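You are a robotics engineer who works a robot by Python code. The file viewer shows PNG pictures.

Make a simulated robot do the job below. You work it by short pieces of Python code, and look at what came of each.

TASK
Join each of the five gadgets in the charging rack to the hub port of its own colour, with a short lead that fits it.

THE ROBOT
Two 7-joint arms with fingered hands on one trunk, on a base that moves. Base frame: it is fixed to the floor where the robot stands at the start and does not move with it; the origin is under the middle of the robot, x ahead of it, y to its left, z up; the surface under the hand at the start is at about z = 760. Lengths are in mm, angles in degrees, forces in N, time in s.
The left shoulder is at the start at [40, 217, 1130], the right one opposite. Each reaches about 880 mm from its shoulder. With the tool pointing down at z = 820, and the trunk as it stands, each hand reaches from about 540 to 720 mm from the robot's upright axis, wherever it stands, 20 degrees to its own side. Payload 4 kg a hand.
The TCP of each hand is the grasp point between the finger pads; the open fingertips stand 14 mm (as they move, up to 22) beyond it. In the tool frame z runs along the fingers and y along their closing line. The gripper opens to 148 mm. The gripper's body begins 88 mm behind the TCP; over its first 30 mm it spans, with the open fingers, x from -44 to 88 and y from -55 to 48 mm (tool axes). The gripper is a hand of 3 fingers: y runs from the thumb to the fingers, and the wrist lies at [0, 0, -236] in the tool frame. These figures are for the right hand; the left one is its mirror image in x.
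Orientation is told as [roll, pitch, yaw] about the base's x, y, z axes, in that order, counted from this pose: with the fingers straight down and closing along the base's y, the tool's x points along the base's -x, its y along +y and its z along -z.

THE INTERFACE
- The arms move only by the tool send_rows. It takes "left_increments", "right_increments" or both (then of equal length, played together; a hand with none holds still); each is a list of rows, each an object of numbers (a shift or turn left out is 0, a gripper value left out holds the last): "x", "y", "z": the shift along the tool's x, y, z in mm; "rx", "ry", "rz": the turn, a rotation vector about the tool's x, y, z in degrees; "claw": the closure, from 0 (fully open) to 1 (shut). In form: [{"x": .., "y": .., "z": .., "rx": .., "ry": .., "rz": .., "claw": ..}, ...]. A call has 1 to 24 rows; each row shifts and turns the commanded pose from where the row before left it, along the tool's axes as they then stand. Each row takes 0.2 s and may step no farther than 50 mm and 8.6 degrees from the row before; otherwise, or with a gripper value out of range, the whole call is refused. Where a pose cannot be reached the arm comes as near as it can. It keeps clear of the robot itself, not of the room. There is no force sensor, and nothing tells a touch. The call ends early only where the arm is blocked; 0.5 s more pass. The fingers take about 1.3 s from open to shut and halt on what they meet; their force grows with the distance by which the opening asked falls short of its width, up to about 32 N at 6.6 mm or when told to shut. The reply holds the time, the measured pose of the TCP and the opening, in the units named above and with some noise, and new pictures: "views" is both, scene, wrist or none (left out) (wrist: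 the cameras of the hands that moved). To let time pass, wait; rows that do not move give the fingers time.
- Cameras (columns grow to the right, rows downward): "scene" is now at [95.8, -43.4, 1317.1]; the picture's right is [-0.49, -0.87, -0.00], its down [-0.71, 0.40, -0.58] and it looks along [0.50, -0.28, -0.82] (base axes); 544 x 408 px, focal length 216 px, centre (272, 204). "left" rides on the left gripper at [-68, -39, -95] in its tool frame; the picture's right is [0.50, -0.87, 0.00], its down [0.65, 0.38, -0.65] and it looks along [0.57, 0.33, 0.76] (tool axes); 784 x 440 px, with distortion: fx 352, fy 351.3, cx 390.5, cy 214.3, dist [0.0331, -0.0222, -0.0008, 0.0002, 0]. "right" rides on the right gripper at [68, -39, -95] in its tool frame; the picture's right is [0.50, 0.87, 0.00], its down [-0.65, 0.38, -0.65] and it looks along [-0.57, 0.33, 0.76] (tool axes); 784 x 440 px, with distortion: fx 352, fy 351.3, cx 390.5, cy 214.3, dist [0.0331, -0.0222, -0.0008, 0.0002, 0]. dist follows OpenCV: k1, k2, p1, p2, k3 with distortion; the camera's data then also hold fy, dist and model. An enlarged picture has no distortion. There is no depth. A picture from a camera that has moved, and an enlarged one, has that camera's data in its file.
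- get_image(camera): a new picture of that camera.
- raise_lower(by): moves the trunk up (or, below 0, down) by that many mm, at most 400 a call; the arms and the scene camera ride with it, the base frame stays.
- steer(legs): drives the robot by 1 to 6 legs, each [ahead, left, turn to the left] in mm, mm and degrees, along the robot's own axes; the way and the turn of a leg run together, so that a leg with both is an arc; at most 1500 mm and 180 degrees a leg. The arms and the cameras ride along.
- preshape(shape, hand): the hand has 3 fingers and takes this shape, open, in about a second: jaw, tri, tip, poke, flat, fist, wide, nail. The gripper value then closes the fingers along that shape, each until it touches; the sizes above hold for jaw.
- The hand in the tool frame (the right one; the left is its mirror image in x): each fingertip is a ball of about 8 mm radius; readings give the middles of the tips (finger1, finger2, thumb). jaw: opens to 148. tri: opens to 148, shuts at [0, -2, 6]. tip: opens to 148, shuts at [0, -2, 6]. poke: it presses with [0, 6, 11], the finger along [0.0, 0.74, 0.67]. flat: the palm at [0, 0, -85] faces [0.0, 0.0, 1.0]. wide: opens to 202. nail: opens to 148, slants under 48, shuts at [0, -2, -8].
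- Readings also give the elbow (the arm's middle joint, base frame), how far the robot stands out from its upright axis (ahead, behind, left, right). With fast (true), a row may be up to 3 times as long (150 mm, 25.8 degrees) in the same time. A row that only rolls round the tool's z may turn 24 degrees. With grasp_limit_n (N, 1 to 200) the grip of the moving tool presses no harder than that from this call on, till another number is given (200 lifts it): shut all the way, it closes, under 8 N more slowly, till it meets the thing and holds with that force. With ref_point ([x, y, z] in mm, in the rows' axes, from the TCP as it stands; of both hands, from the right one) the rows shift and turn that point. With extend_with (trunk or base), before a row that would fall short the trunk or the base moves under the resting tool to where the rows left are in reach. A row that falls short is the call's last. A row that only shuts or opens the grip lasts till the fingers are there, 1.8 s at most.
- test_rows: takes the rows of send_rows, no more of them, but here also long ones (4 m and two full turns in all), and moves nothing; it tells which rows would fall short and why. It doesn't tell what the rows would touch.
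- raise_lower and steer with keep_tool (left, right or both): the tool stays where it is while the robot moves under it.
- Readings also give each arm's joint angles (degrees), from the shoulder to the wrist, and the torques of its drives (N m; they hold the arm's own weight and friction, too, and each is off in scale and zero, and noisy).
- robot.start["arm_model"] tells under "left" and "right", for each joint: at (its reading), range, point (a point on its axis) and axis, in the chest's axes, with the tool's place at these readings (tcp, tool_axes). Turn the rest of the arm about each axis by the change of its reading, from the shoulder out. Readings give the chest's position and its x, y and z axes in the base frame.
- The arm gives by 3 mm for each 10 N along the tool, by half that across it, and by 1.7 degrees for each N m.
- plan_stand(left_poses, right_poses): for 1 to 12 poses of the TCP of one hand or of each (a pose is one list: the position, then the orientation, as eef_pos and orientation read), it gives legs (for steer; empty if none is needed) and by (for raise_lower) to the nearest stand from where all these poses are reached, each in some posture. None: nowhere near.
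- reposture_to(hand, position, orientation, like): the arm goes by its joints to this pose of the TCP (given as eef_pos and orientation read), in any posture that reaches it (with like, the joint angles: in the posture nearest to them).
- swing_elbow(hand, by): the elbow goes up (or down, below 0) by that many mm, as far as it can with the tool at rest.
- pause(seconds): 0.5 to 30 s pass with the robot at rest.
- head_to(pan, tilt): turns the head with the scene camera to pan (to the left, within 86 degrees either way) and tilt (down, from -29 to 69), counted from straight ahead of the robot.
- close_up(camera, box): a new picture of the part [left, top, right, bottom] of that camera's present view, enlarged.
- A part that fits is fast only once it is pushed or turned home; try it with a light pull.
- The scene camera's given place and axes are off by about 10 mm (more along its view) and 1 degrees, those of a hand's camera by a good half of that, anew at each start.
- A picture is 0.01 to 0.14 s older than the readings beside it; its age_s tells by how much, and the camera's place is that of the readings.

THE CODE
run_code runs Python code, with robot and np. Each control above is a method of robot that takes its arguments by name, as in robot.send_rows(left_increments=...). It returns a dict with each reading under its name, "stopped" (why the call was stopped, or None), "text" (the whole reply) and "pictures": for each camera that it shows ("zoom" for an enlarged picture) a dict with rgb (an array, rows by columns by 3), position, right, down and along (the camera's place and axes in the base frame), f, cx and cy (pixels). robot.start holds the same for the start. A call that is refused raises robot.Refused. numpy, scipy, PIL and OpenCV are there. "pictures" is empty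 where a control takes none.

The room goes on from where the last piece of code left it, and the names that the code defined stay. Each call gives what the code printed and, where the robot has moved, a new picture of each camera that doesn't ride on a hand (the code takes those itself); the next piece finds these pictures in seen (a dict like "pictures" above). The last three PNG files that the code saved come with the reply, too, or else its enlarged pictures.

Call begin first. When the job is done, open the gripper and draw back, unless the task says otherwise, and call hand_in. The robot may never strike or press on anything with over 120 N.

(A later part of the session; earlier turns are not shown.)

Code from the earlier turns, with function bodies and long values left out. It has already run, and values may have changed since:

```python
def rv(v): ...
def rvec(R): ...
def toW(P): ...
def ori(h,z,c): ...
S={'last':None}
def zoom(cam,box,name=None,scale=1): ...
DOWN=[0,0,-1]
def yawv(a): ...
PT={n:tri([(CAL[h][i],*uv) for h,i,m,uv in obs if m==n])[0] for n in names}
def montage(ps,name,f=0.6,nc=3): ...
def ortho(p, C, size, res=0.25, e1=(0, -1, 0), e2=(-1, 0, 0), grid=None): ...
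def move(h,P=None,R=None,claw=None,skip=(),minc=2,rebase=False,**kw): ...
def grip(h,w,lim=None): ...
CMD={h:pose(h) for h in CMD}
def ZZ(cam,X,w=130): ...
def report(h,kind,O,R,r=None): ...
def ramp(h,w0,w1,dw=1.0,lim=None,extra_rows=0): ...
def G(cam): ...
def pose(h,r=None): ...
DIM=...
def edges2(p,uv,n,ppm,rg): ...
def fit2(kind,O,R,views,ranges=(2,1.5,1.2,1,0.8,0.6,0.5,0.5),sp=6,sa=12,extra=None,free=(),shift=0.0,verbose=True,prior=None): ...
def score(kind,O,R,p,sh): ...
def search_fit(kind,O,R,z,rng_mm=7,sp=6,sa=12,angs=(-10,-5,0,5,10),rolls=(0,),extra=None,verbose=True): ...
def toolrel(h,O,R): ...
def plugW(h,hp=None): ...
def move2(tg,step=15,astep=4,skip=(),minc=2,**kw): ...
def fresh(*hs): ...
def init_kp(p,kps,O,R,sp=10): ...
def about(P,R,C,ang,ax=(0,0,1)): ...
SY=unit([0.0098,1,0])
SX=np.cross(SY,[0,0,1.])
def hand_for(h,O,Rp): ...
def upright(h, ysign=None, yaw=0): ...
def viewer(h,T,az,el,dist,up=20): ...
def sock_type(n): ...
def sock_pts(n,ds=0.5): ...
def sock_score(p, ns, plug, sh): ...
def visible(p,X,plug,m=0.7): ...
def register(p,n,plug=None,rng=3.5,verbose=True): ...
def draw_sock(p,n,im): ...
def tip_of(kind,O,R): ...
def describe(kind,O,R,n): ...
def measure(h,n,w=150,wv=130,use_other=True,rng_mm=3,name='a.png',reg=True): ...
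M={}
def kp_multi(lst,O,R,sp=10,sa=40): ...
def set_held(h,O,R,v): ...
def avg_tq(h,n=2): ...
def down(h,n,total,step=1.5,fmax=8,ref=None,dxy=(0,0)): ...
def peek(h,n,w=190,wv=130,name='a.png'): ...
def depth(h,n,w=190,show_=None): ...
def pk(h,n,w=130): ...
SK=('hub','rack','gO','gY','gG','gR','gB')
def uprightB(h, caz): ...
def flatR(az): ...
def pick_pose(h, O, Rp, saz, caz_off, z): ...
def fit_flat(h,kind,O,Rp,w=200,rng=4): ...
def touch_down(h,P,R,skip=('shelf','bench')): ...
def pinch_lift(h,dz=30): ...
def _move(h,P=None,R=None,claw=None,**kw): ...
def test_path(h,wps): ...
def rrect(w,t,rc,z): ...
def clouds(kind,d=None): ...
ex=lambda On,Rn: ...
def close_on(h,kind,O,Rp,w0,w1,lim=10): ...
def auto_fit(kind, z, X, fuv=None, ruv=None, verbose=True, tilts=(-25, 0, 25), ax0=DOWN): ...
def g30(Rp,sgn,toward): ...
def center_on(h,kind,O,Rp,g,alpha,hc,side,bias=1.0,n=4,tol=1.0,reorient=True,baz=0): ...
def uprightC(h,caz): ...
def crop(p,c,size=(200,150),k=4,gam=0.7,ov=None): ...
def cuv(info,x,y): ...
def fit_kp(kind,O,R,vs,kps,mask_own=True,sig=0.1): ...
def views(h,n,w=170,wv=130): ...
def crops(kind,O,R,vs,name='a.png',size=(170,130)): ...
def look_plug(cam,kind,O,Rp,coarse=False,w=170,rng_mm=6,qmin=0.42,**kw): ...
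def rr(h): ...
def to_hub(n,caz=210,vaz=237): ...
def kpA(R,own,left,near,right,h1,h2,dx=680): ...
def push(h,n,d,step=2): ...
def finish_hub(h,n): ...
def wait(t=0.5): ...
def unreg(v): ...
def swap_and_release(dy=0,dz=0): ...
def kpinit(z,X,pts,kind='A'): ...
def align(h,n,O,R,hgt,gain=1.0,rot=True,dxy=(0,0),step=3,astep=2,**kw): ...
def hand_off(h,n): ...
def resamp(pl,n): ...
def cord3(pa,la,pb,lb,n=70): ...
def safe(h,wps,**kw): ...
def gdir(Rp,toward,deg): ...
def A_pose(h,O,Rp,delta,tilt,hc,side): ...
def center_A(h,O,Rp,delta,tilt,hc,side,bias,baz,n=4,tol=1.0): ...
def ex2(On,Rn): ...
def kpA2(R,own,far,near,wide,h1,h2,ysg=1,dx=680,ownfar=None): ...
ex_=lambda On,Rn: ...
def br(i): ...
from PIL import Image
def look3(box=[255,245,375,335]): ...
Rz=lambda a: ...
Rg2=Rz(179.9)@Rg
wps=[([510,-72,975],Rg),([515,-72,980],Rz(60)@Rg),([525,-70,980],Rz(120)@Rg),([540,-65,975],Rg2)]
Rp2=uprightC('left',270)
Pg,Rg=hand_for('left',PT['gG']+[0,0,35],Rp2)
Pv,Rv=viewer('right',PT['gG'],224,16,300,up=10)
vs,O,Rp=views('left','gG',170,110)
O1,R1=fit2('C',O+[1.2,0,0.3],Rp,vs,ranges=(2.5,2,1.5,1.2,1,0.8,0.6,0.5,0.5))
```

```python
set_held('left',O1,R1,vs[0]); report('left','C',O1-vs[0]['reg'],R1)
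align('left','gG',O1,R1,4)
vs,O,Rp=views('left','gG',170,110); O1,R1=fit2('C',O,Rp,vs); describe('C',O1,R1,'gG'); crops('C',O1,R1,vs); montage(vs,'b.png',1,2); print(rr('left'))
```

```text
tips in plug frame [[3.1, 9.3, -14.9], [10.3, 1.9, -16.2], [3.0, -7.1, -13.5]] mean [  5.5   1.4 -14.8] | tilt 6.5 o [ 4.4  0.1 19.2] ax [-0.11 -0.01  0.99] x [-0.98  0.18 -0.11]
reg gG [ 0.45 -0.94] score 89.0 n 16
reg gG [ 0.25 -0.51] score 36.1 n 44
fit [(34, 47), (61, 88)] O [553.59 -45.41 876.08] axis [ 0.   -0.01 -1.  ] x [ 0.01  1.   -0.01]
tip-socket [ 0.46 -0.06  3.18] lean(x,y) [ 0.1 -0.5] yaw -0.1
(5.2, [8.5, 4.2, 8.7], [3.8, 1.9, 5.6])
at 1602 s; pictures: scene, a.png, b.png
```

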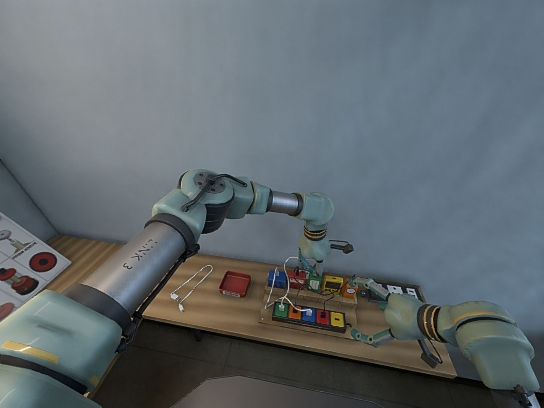

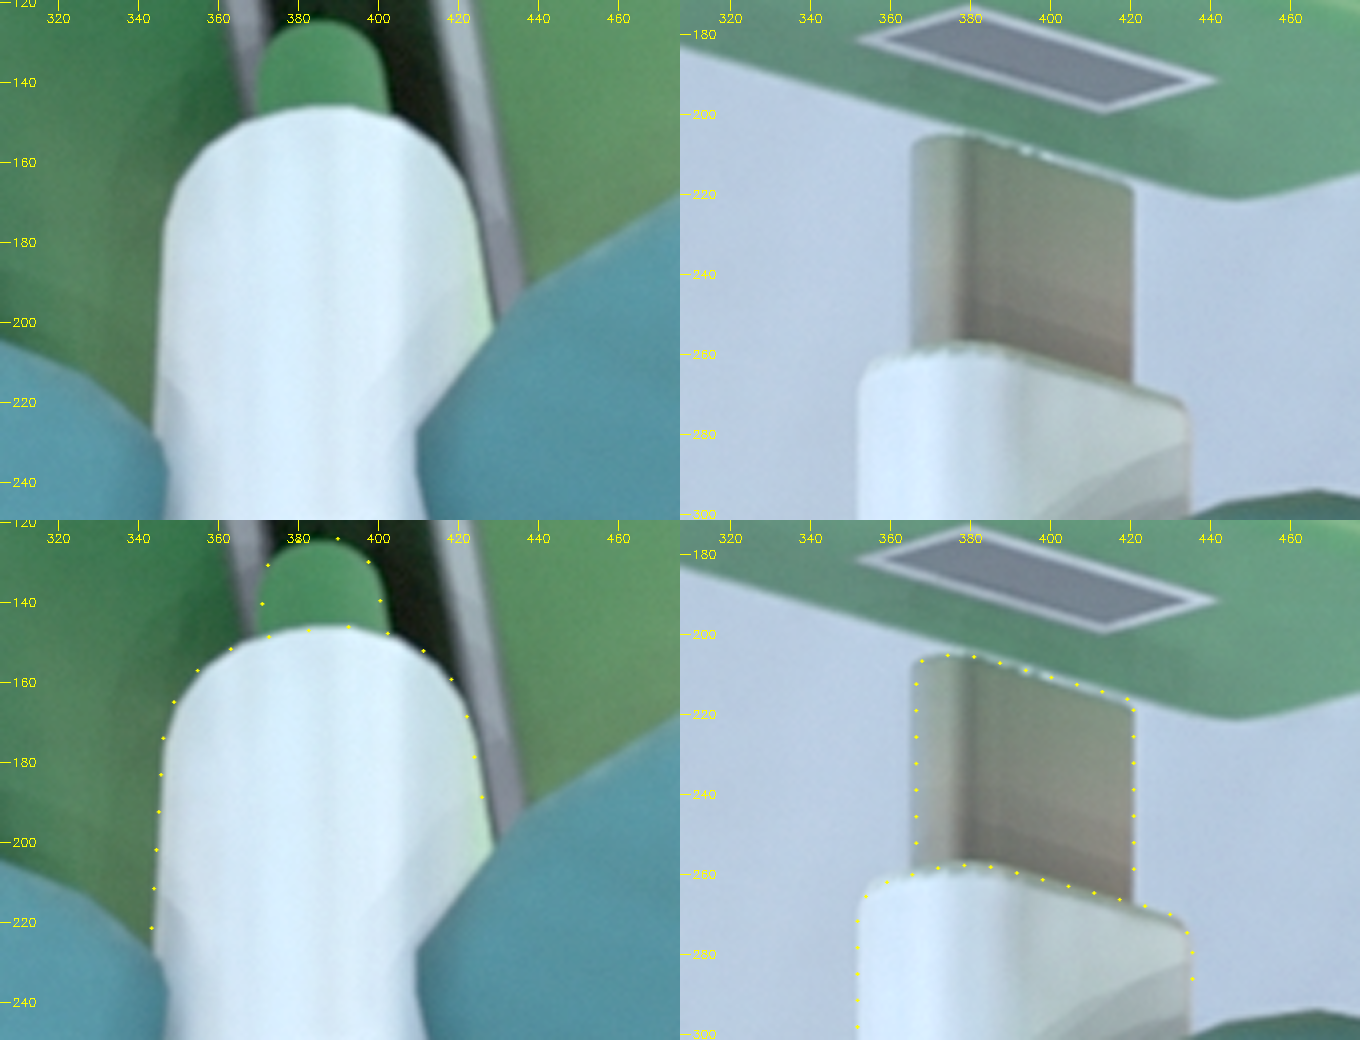

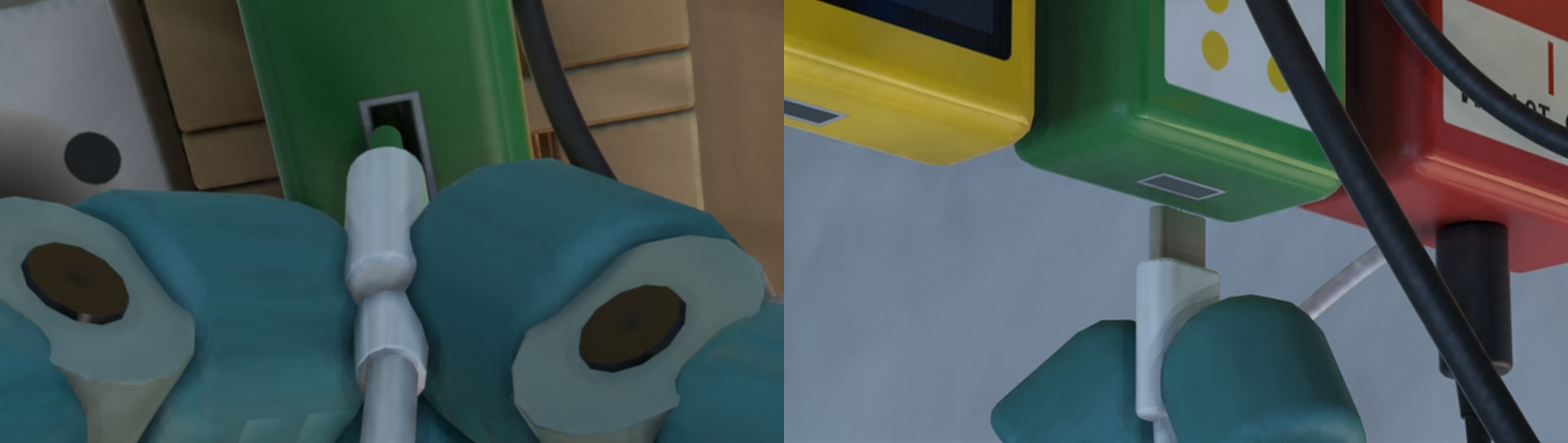

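```python
set_held('left',O1,R1,vs[0]); align('left','gG',O1,R1,2.0,rot=False)
M['ref']=avg_tq('left')
F=push('left','gG',3)
if F[2]<5: F=push('left','gG',3)
_=peek('left','gG',170,110)
```

```text
push 3 F [0.7 0.5 1.4] (5.2, [8.5, 4.2, 8.7], [3.8, 1.9, 5.6])
push 3 F [0.1 1.5 5.4] (5.2, [8.5, 4.2, 8.7], [3.8, 1.9, 5.6])
at 1606 s; pictures: scene, a.png
```

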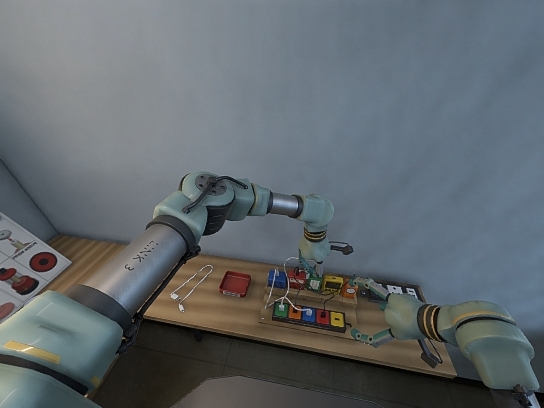

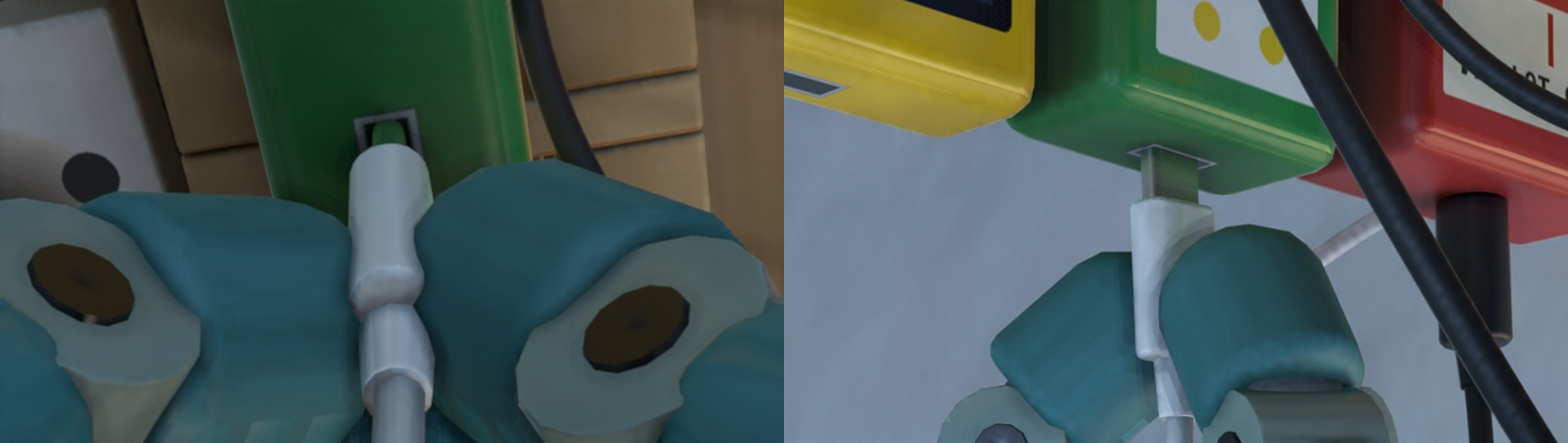

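```python
vs,O,Rp=views('left','gG',170,110); O1,R1=fit2('C',O+[0,0,1.0],Rp,vs); describe('C',O1,R1,'gG'); describe('C',O,Rp,'gG'); crops('C',O1,R1,vs); report('left','C',O1-vs[0]['reg'],R1); print(CMD['left'][0]-pose('left')[0])
```

```text
reg gG [-3.62 -3.62] score 0.0 n 0
reg gG [0.98 3.58] score 35.8 n 6
fit [(24, 37), (6, 50)] O [550.27 -42.25 873.42] axis [ 0.01 -0.07 -1.  ] x [ 0.14  0.99 -0.07]
tip-socket [-2.78  2.66  0.55] lean(x,y) [ 0.8 -4.3] yaw -7.4
tip-socket [-3.08  4.04 -0.55] lean(x,y) [ 0.1 -0.5] yaw -0.1
tips in plug frame [[4.4, 8.6, -14.1], [10.4, 0.4, -16.0], [2.3, -7.6, -12.9]] mean [  5.7   0.5 -14.4] | tilt 3.1 o [ 5.5 -0.4 18.4] ax [-0.05 -0.03  1.  ] x [-1.    0.05 -0.04]
[-1.2  -0.26 -3.09]
at 1606 s; pictures: a.png
```

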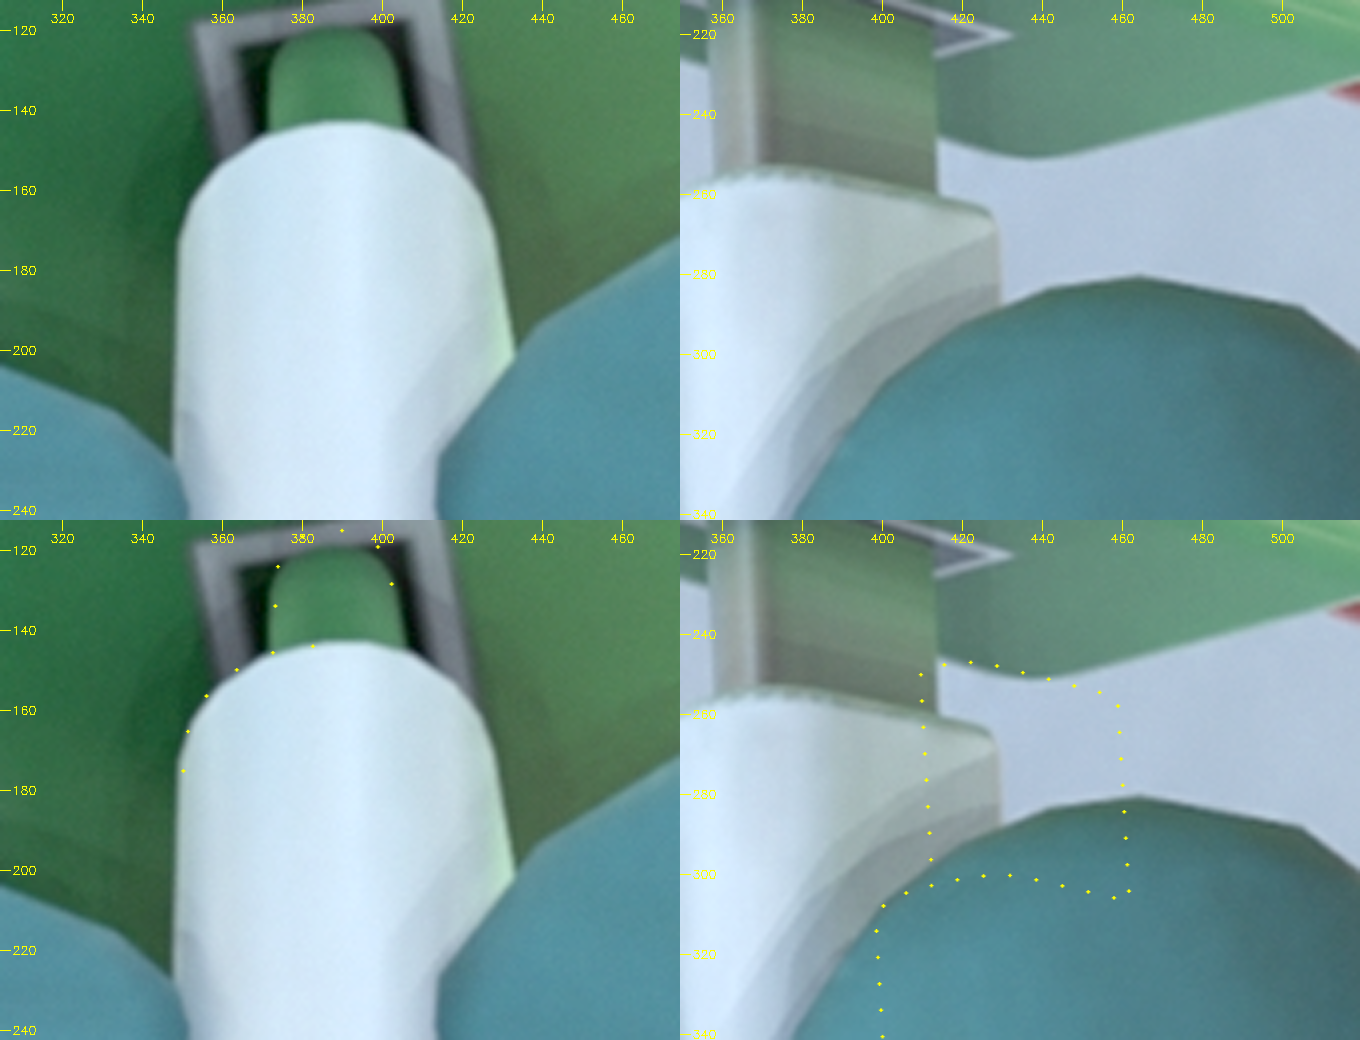

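```python
grip('left',0,13)
F=push('left','gG',3)
_=peek('left','gG',170,110)
```

```text
push 3 F [-0.7  1.5  7.6] (5.3, [7.4, 4.2, 8.5], [3.6, 1.3, 5.1])
at 1608 s; pictures: scene, a.png
```

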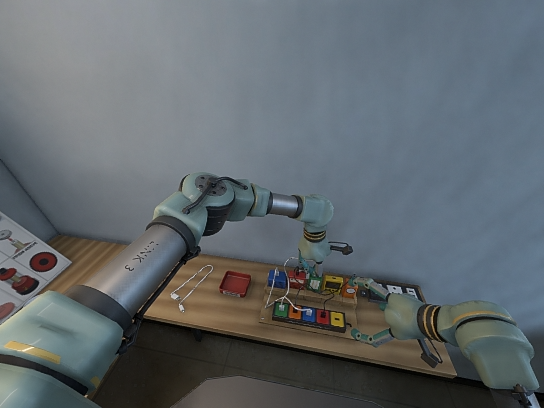

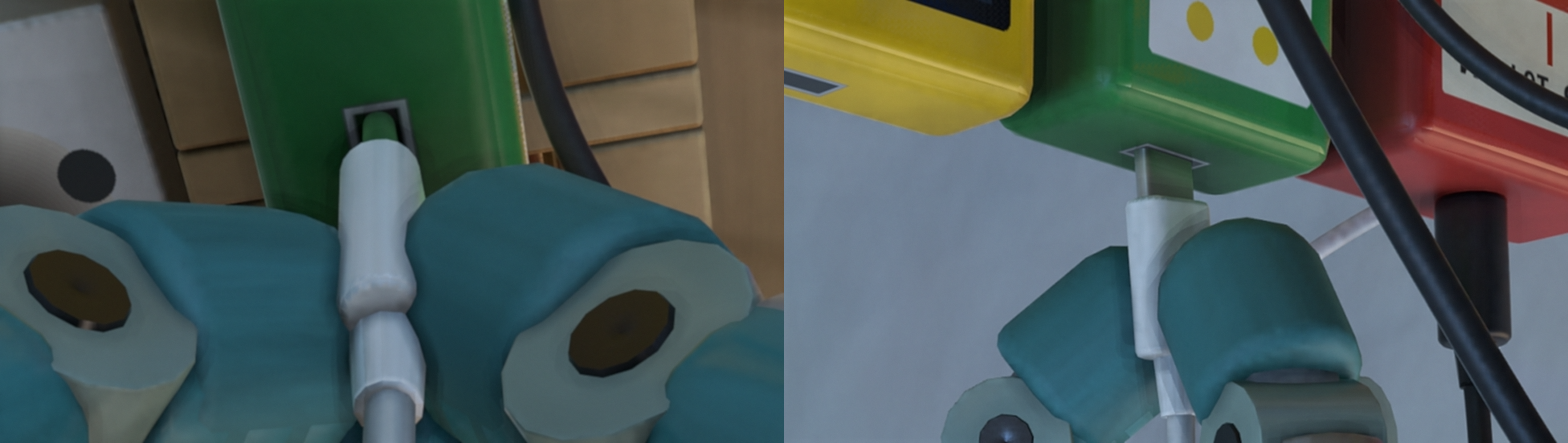

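```python
move('left',CMD['left'][0]+[0,0,11],step=3,skip=SK); grip('left',0,10)
vs,O,Rp=views('left','gG',150,90); O1,R1=fit2('C',O+[0,0,1.0],Rp,vs); describe('C',O1,R1,'gG'); crops('C',O1,R1,vs); report('left','C',O1-vs[0]['reg'],R1); montage(vs,'b.png',1,2); print(rr('left'))
print(DIM['C'])
```

```text
reg gG [-1.4   0.31] score 63.5 n 23
reg gG [-0.4  -0.35] score 47.1 n 44
fit [(36, 58), (75, 81)] O [553.03 -46.15 877.01] axis [ 0. -0. -1.] x [-0.02  1.   -0.  ]
tip-socket [-0.09 -0.76  4.11] lean(x,y) [ 0.2 -0.1] yaw 1.5
tips in plug frame [[3.4, 8.1, -13.6], [11.7, 2.1, -14.5], [4.0, -6.9, -13.5]] mean [  6.4   1.1 -13.9] | tilt 6.5 o [ 5.1 -0.2 18.8] ax [-0.11 -0.    0.99] x [-0.97  0.2  -0.11]
(3.1, [7.6, 5.1, 8.5], [4.7, 3.0, 5.1])
{'W': 11, 'T': 6, 'L': 19, 'f': 0.9, 'w': 8.3, 't': 2.35, 'l': 6.65, 'r0': 5.65, 'r1': 4.45, 'lr': 7.1, 'rc': 2.3}
at 1610 s; pictures: scene, a.png, b.png
```

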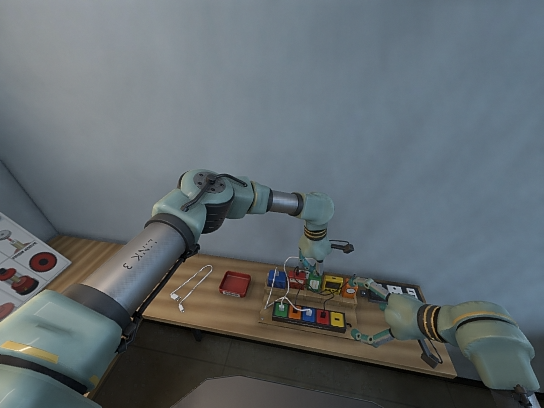

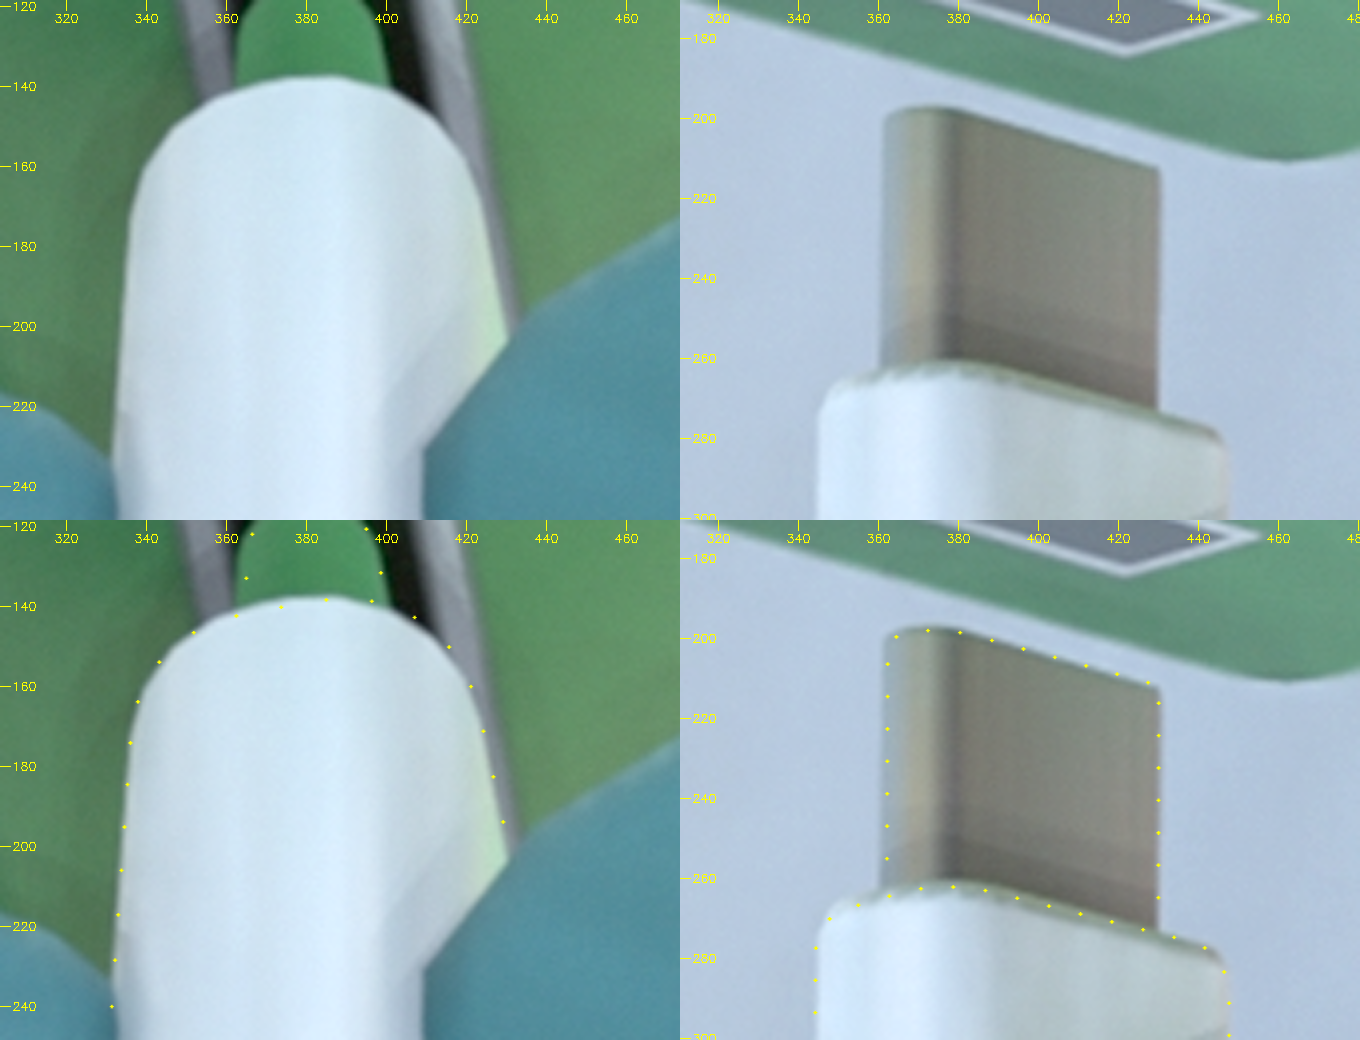

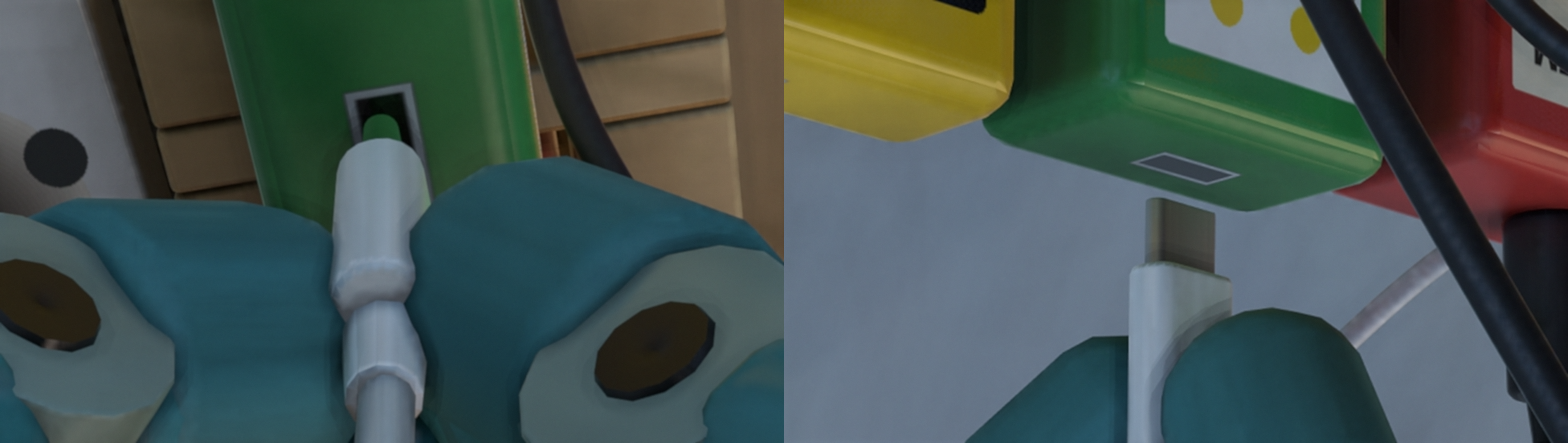

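```python
print(SX,SY)
for nm in ['SOCK','SD','SDIM']:
    if nm in globals(): print(nm,globals()[nm])
a=ZZ('left',PT['gG'],50); b=ZZ('right',PT['gG'],36)
def cr(v,name):
    im=br(v); return im
M['sa'],M['sb']=a,b
ia,_=crop(dict(a,rgb=br(a)),np.array([392,221.]),(390,300),2); ib,_=crop(dict(b,rgb=br(b)),np.array([392,221.]),(390,300),2); montage([ia,ib],'a.png',1,2)
```

```text
[ 1.   -0.01  0.  ] [0.01 1.   0.  ]
SOCK {'h': ((14.8, 7.05), (13.4, 5.7)), 'C': ((10.95, 5.15), (9.55, 3.6)), 'B': (7.9, 6.6)}
at 1610 s; pictures: a.png
```

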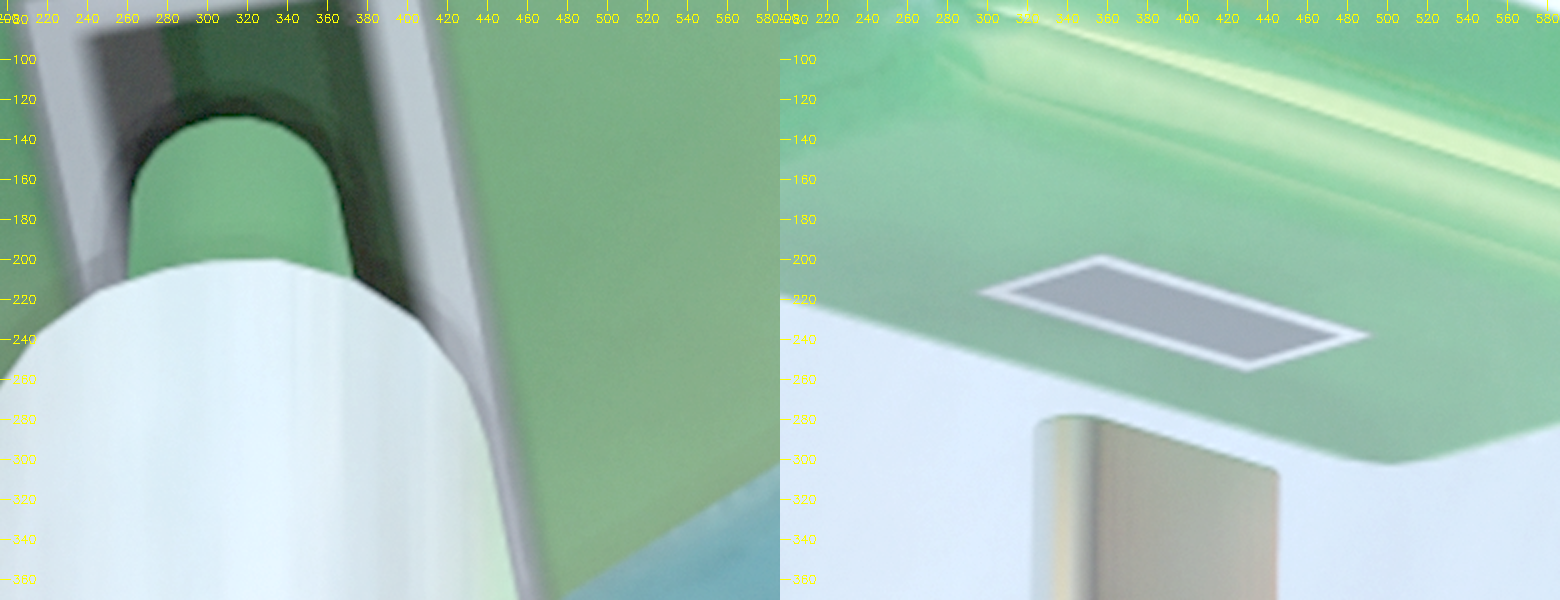

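```python
def onz(p,uv,z):
    uv=np.array(uv,float); d=p['along']+p['right']*(uv[0]-p['cx'])/p['f']+p['down']*(uv[1]-p['cy'])/p['f']; return p['position']+d*(z-p['position'][2])/d[2]
C4=np.array([onz(b,uv,PT['gG'][2]) for uv in [(294,216),(357,197),(492,238),(430,257)]]); print(C4.round(2),C4.mean(0))
for i in range(4):
    d=C4[(i+1)%4]-C4[i]; print(np.linalg.norm(d).round(2),np.degrees(np.arctan2(d[1],d[0])).round(1))
L=[onz(a,uv,PT['gG'][2]) for uv in [(207,75),(238,212),(410,75),(455,290)]]
for i in (0,2):
    d=L[i+1]-L[i]; print(L[i].round(2),np.degrees(np.arctan2(d[1],d[0])).round(1))
print(R1[:,0],np.degrees(np.arctan2(R1[1,0],R1[0,0])))
```

```text
[[554.95 -51.99 866.25]
 [549.92 -52.   866.25]
 [550.09 -41.22 866.25]
 [555.21 -41.04 866.25]] [552.54 -46.56 866.25]
5.03 -180.0
10.78 89.1
5.13 2.0
10.95 -91.4
[557.1  -50.4  866.25] 90.3
[552.1  -49.46 866.25] 90.6
[-0.02  1.   -0.  ] 90.91384483772629
at 1610 s; pictures: none, as the robot has not moved
```

```python
set_held('left',O1,R1,vs[0]); align('left','gG',O1,R1,2.4,rot=False)
vs,O,Rp=views('left','gG',150,90); O1,R1=fit2('C',O,Rp,vs); describe('C',O1,R1,'gG'); crops('C',O1,R1,vs); montage(vs,'b.png',1,2); print(rr('left'),CMD['left'][0]-pose('left')[0])
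```

```text
reg gG [-0.74  0.32] score 84.3 n 17
reg gG [-0.4 -0.4] score 45.8 n 44
fit [(41, 59), (71, 82)] O [552.79 -45.69 875.88] axis [ 0.01  0.   -1.  ] x [-0.02  1.    0.  ]
tip-socket [-0.27 -0.29  2.98] lean(x,y) [0.7 0.1] yaw 1.9
(3.9, [7.6, 5.1, 8.5], [4.7, 3.0, 5.1]) [-1.55  0.64 -1.83]
at 1610 s; pictures: scene, a.png, b.png
```

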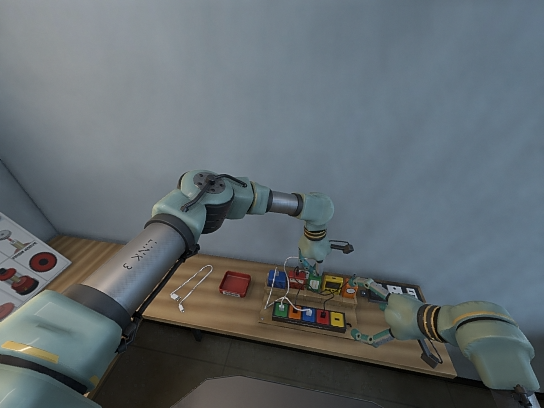

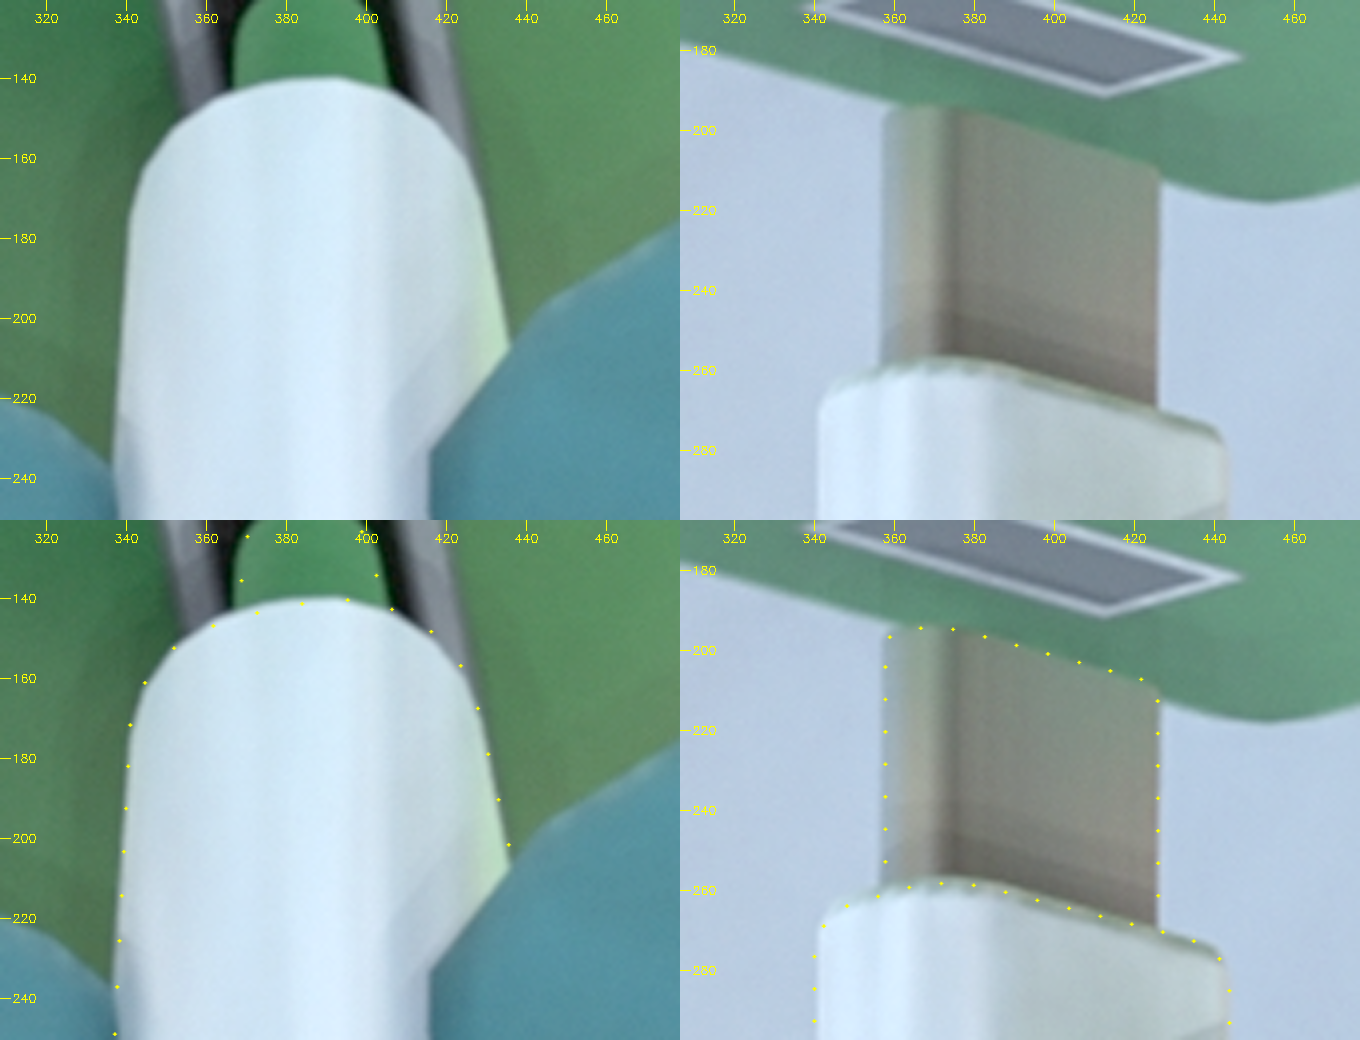

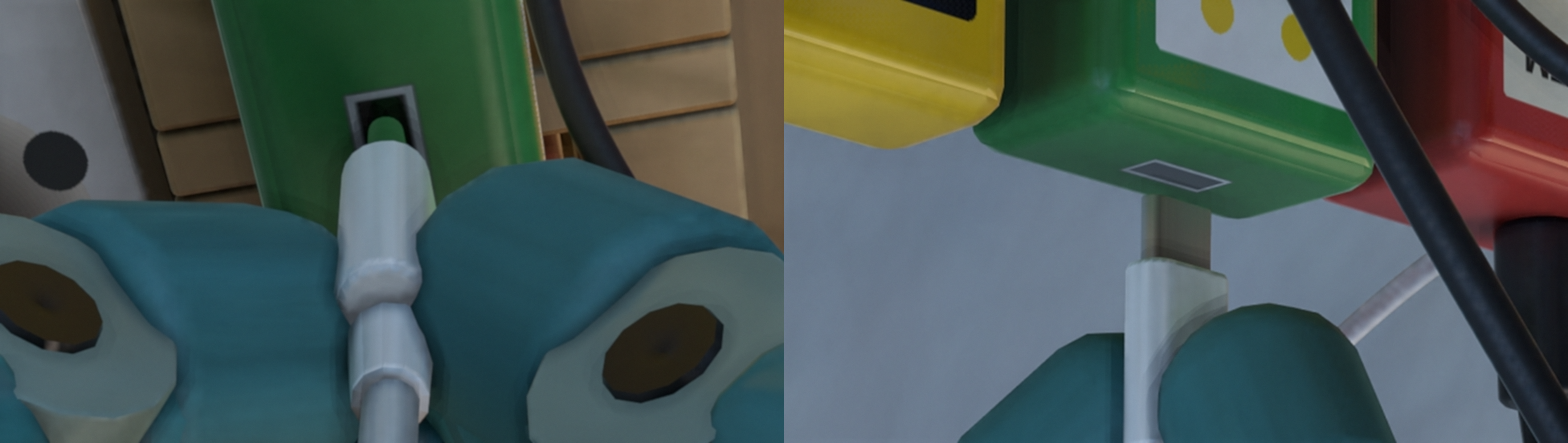

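```python
set_held('left',O1,R1,vs[0]); align('left','gG',O1,R1,1.6,gain=0.8)
M['ref']=avg_tq('left')
def seq(h,n,ds,stop=4.5,w=70,wv=50,name='a.png'):
    o='left' if h=='right' else 'right'; ims=[]
    for d in ds:
        F=push(h,n,d) if d else np.zeros(3)
        ims+=[br(ZZ(h,PT[n]+[0,0,2],w)),br(ZZ(o,PT[n]+[0,0,4],wv))]
        if F[2]>stop: break
    montage(ims,name,0.75,2); return F
F=seq('left','gG',[0,1.8,1.8,1.8])
```

```text
push 1.8 F [-0.2  0.3  1.5] (4.2, [7.2, 5.1, 8.5], [3.9, 3.0, 5.1])
push 1.8 F [-0.7  0.5  3.3] (3.6, [8.2, 4.8, 8.5], [3.6, 2.3, 5.1])
push 1.8 F [-0.3  1.   4.9] (3.6, [8.2, 4.8, 8.5], [3.6, 2.3, 5.1])
at 1615 s; pictures: scene, a.png
```

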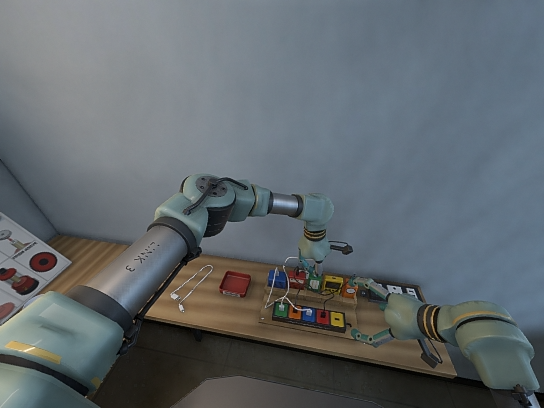

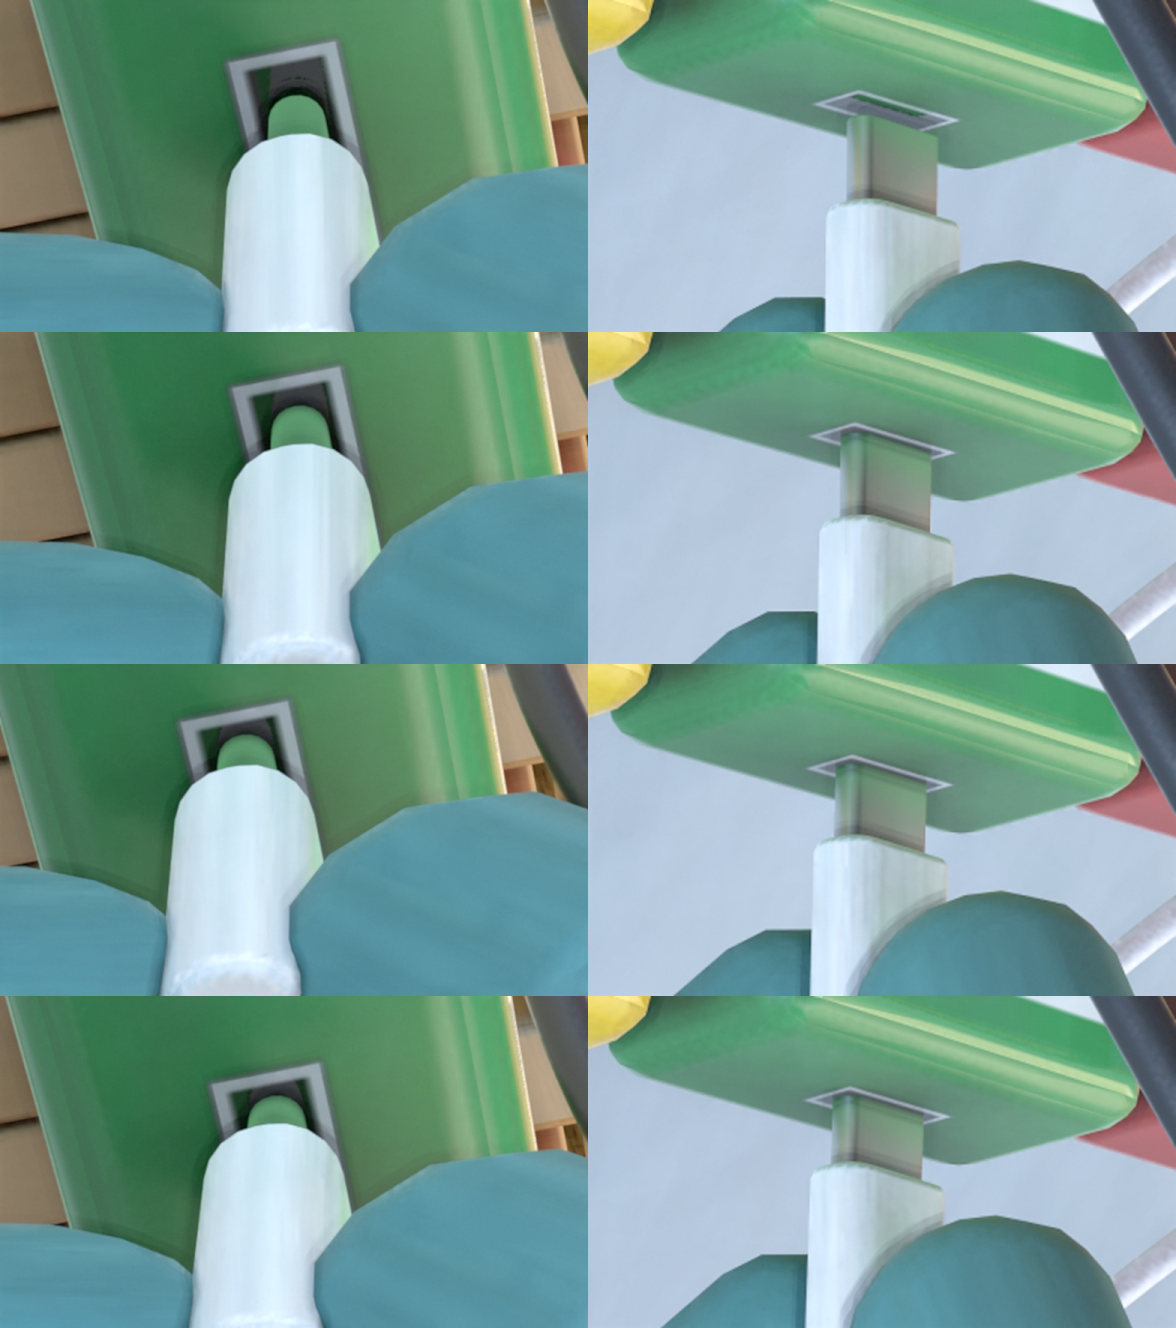

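```python
grip('left',0,13)
F=seq('left','gG',[3,3,3],stop=13,w=90,wv=70)
```

```text
push 3 F [-0.8  1.2  8. ] (3.5, [8.2, 3.1, 8.5], [3.6, 2.1, 5.1])
push 3 F [-1.3  2.2 12. ] (3.6, [8.2, 3.1, 8.5], [3.6, 2.1, 5.1])
push 3 F [-1.1  1.6 10.6] (3.6, [8.2, 3.1, 8.5], [3.6, 2.1, 5.1])
at 1619 s; pictures: scene, a.png
```

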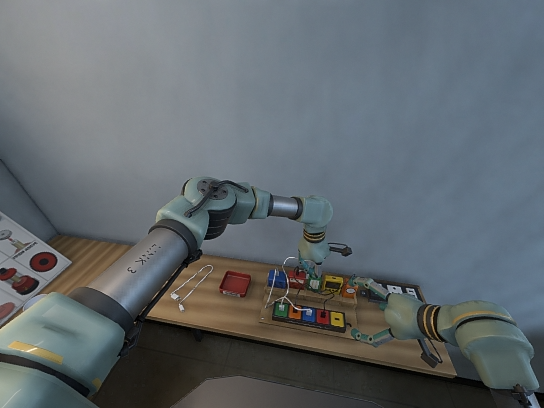

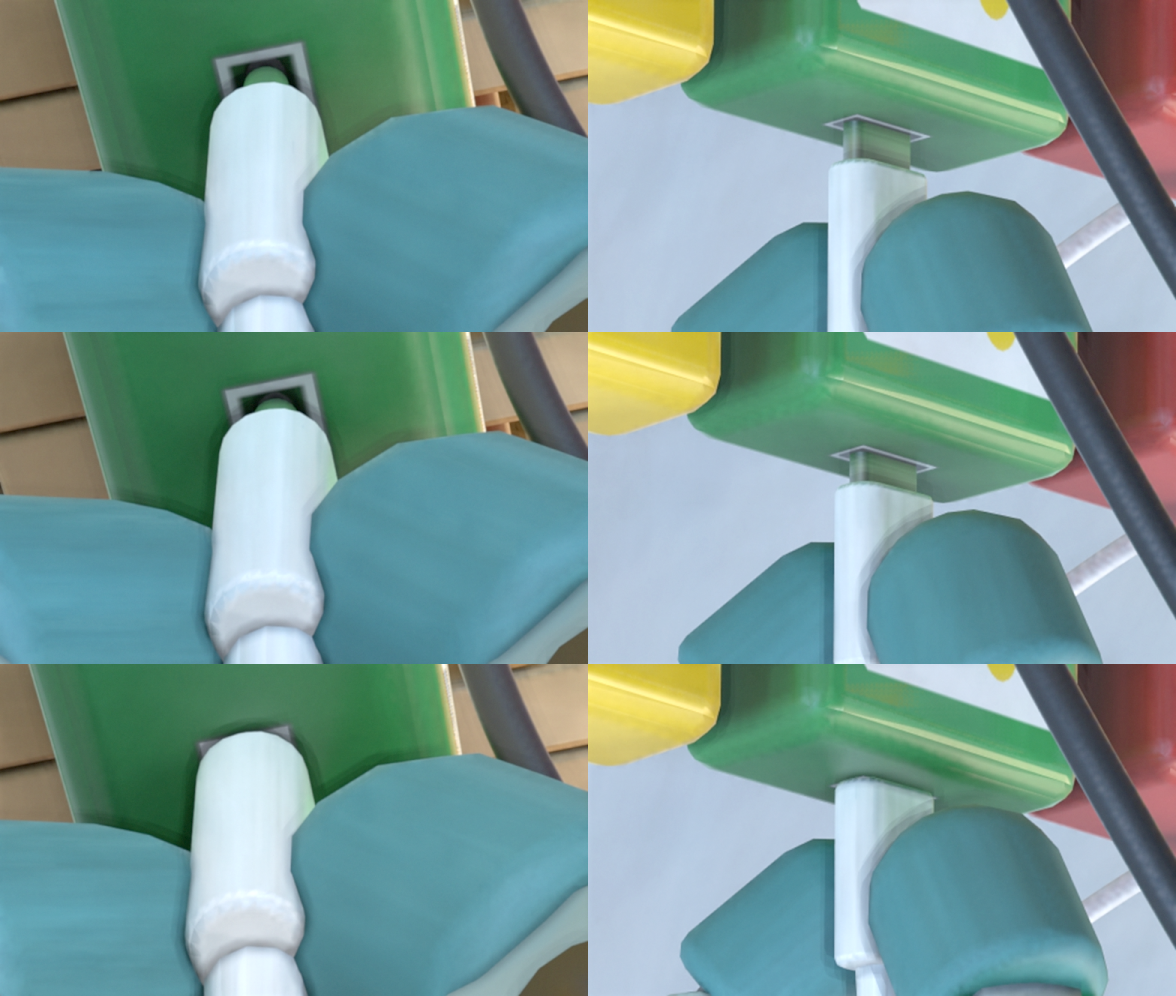

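```python
F=push('left','gG',1.0)
F=push('left','gG',-6)
ramp('left',2,26,2,lim=13)
move('left',CMD['left'][0]+[0,0,25],step=4,skip=SK)
ramp('left',26,44,3)
a=ZZ('right',PT['gG']+[0,0,25],200)
move('left',CMD['left'][0]+[0,0,75],step=8,skip=SK)
b=ZZ('right',PT['gG']+[0,0,5],70); montage([br(a)[::-1,::-1],br(b)[::-1,::-1]],'a.png',1,2)
z=zoom('scene',[255,245,375,335]); Image.fromarray(br(z)).save('c.png')
```

```text
push 1.0 F [-0.6  1.8 12.3] (3.6, [8.2, 3.1, 8.5], [3.6, 2.1, 5.1])
push -6 F [-0. -0.  0.] (4.3, [7.5, 4.3, 8.5], [3.6, 2.1, 5.1])
at 1630 s; pictures: scene, a.png, c.png
```

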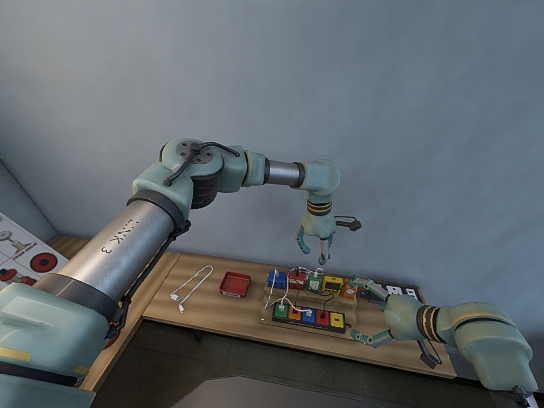

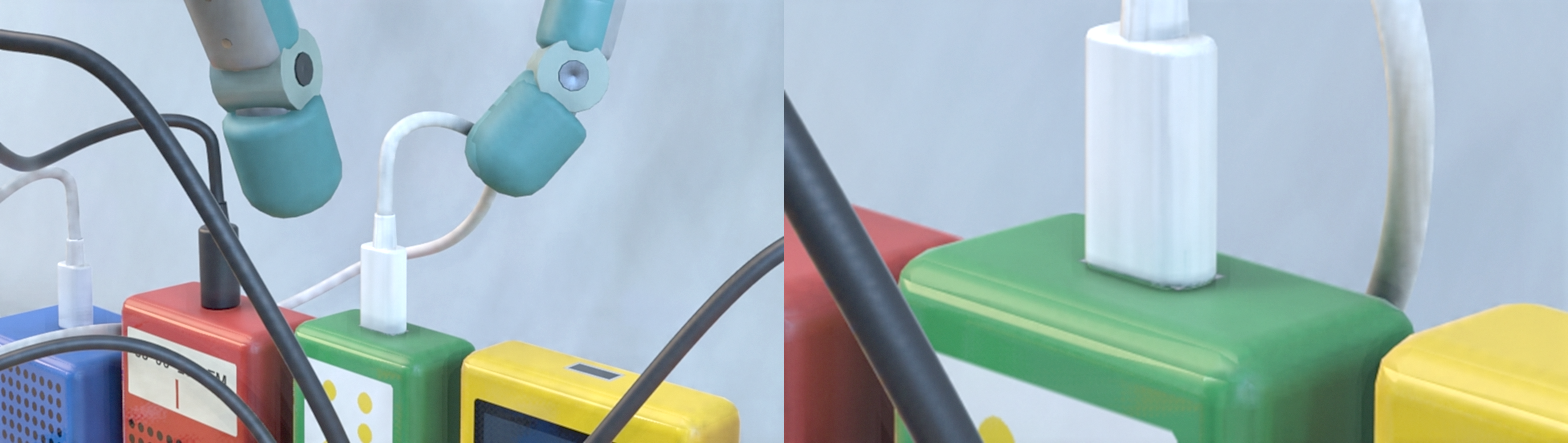

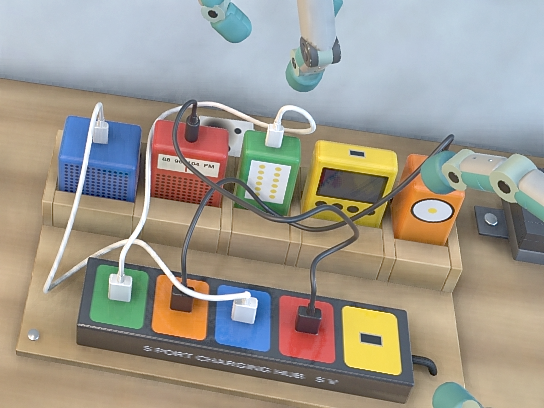

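```python
Pv,Rv=CMD['right']
safe('right',[(Pv+[-20,-50,70],Rv),([420,-300,1040],Rv)],step=25,astep=6)
Rd=lambda c:ori('left',DOWN,yawv(c))
wps=[([530,-30,1020],Rd(265)),([490,60,1020],Rd(200)),([480,220,1000],Rd(170)),([470,330,930],Rd(170))]
print(test_path('left',wps))
```

```text
every row is in reach
at 1632 s; pictures: scene
```

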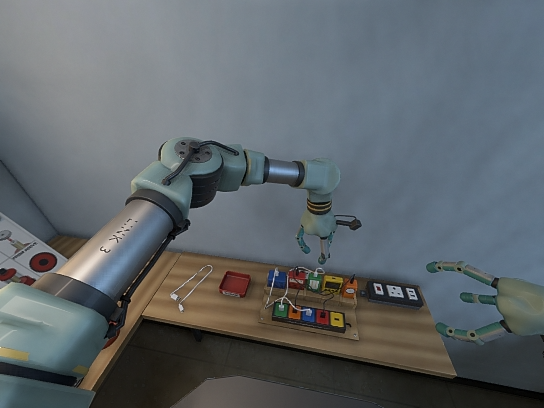

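```python
safe('left',wps[:3],step=25,astep=7)
grip('left',100,200)
safe('left',[([500,350,900],Rd(170))],step=25,astep=7)
l=G('left'); Image.fromarray(br(l)).save('a.png'); M['l1']=l
im=ortho(dict(l,rgb=br(l)),[490,370,765],(220,300),0.3,grid=20); Image.fromarray(im).save('b.png')
```

```text
at 1641 s; pictures: scene, a.png, b.png
```

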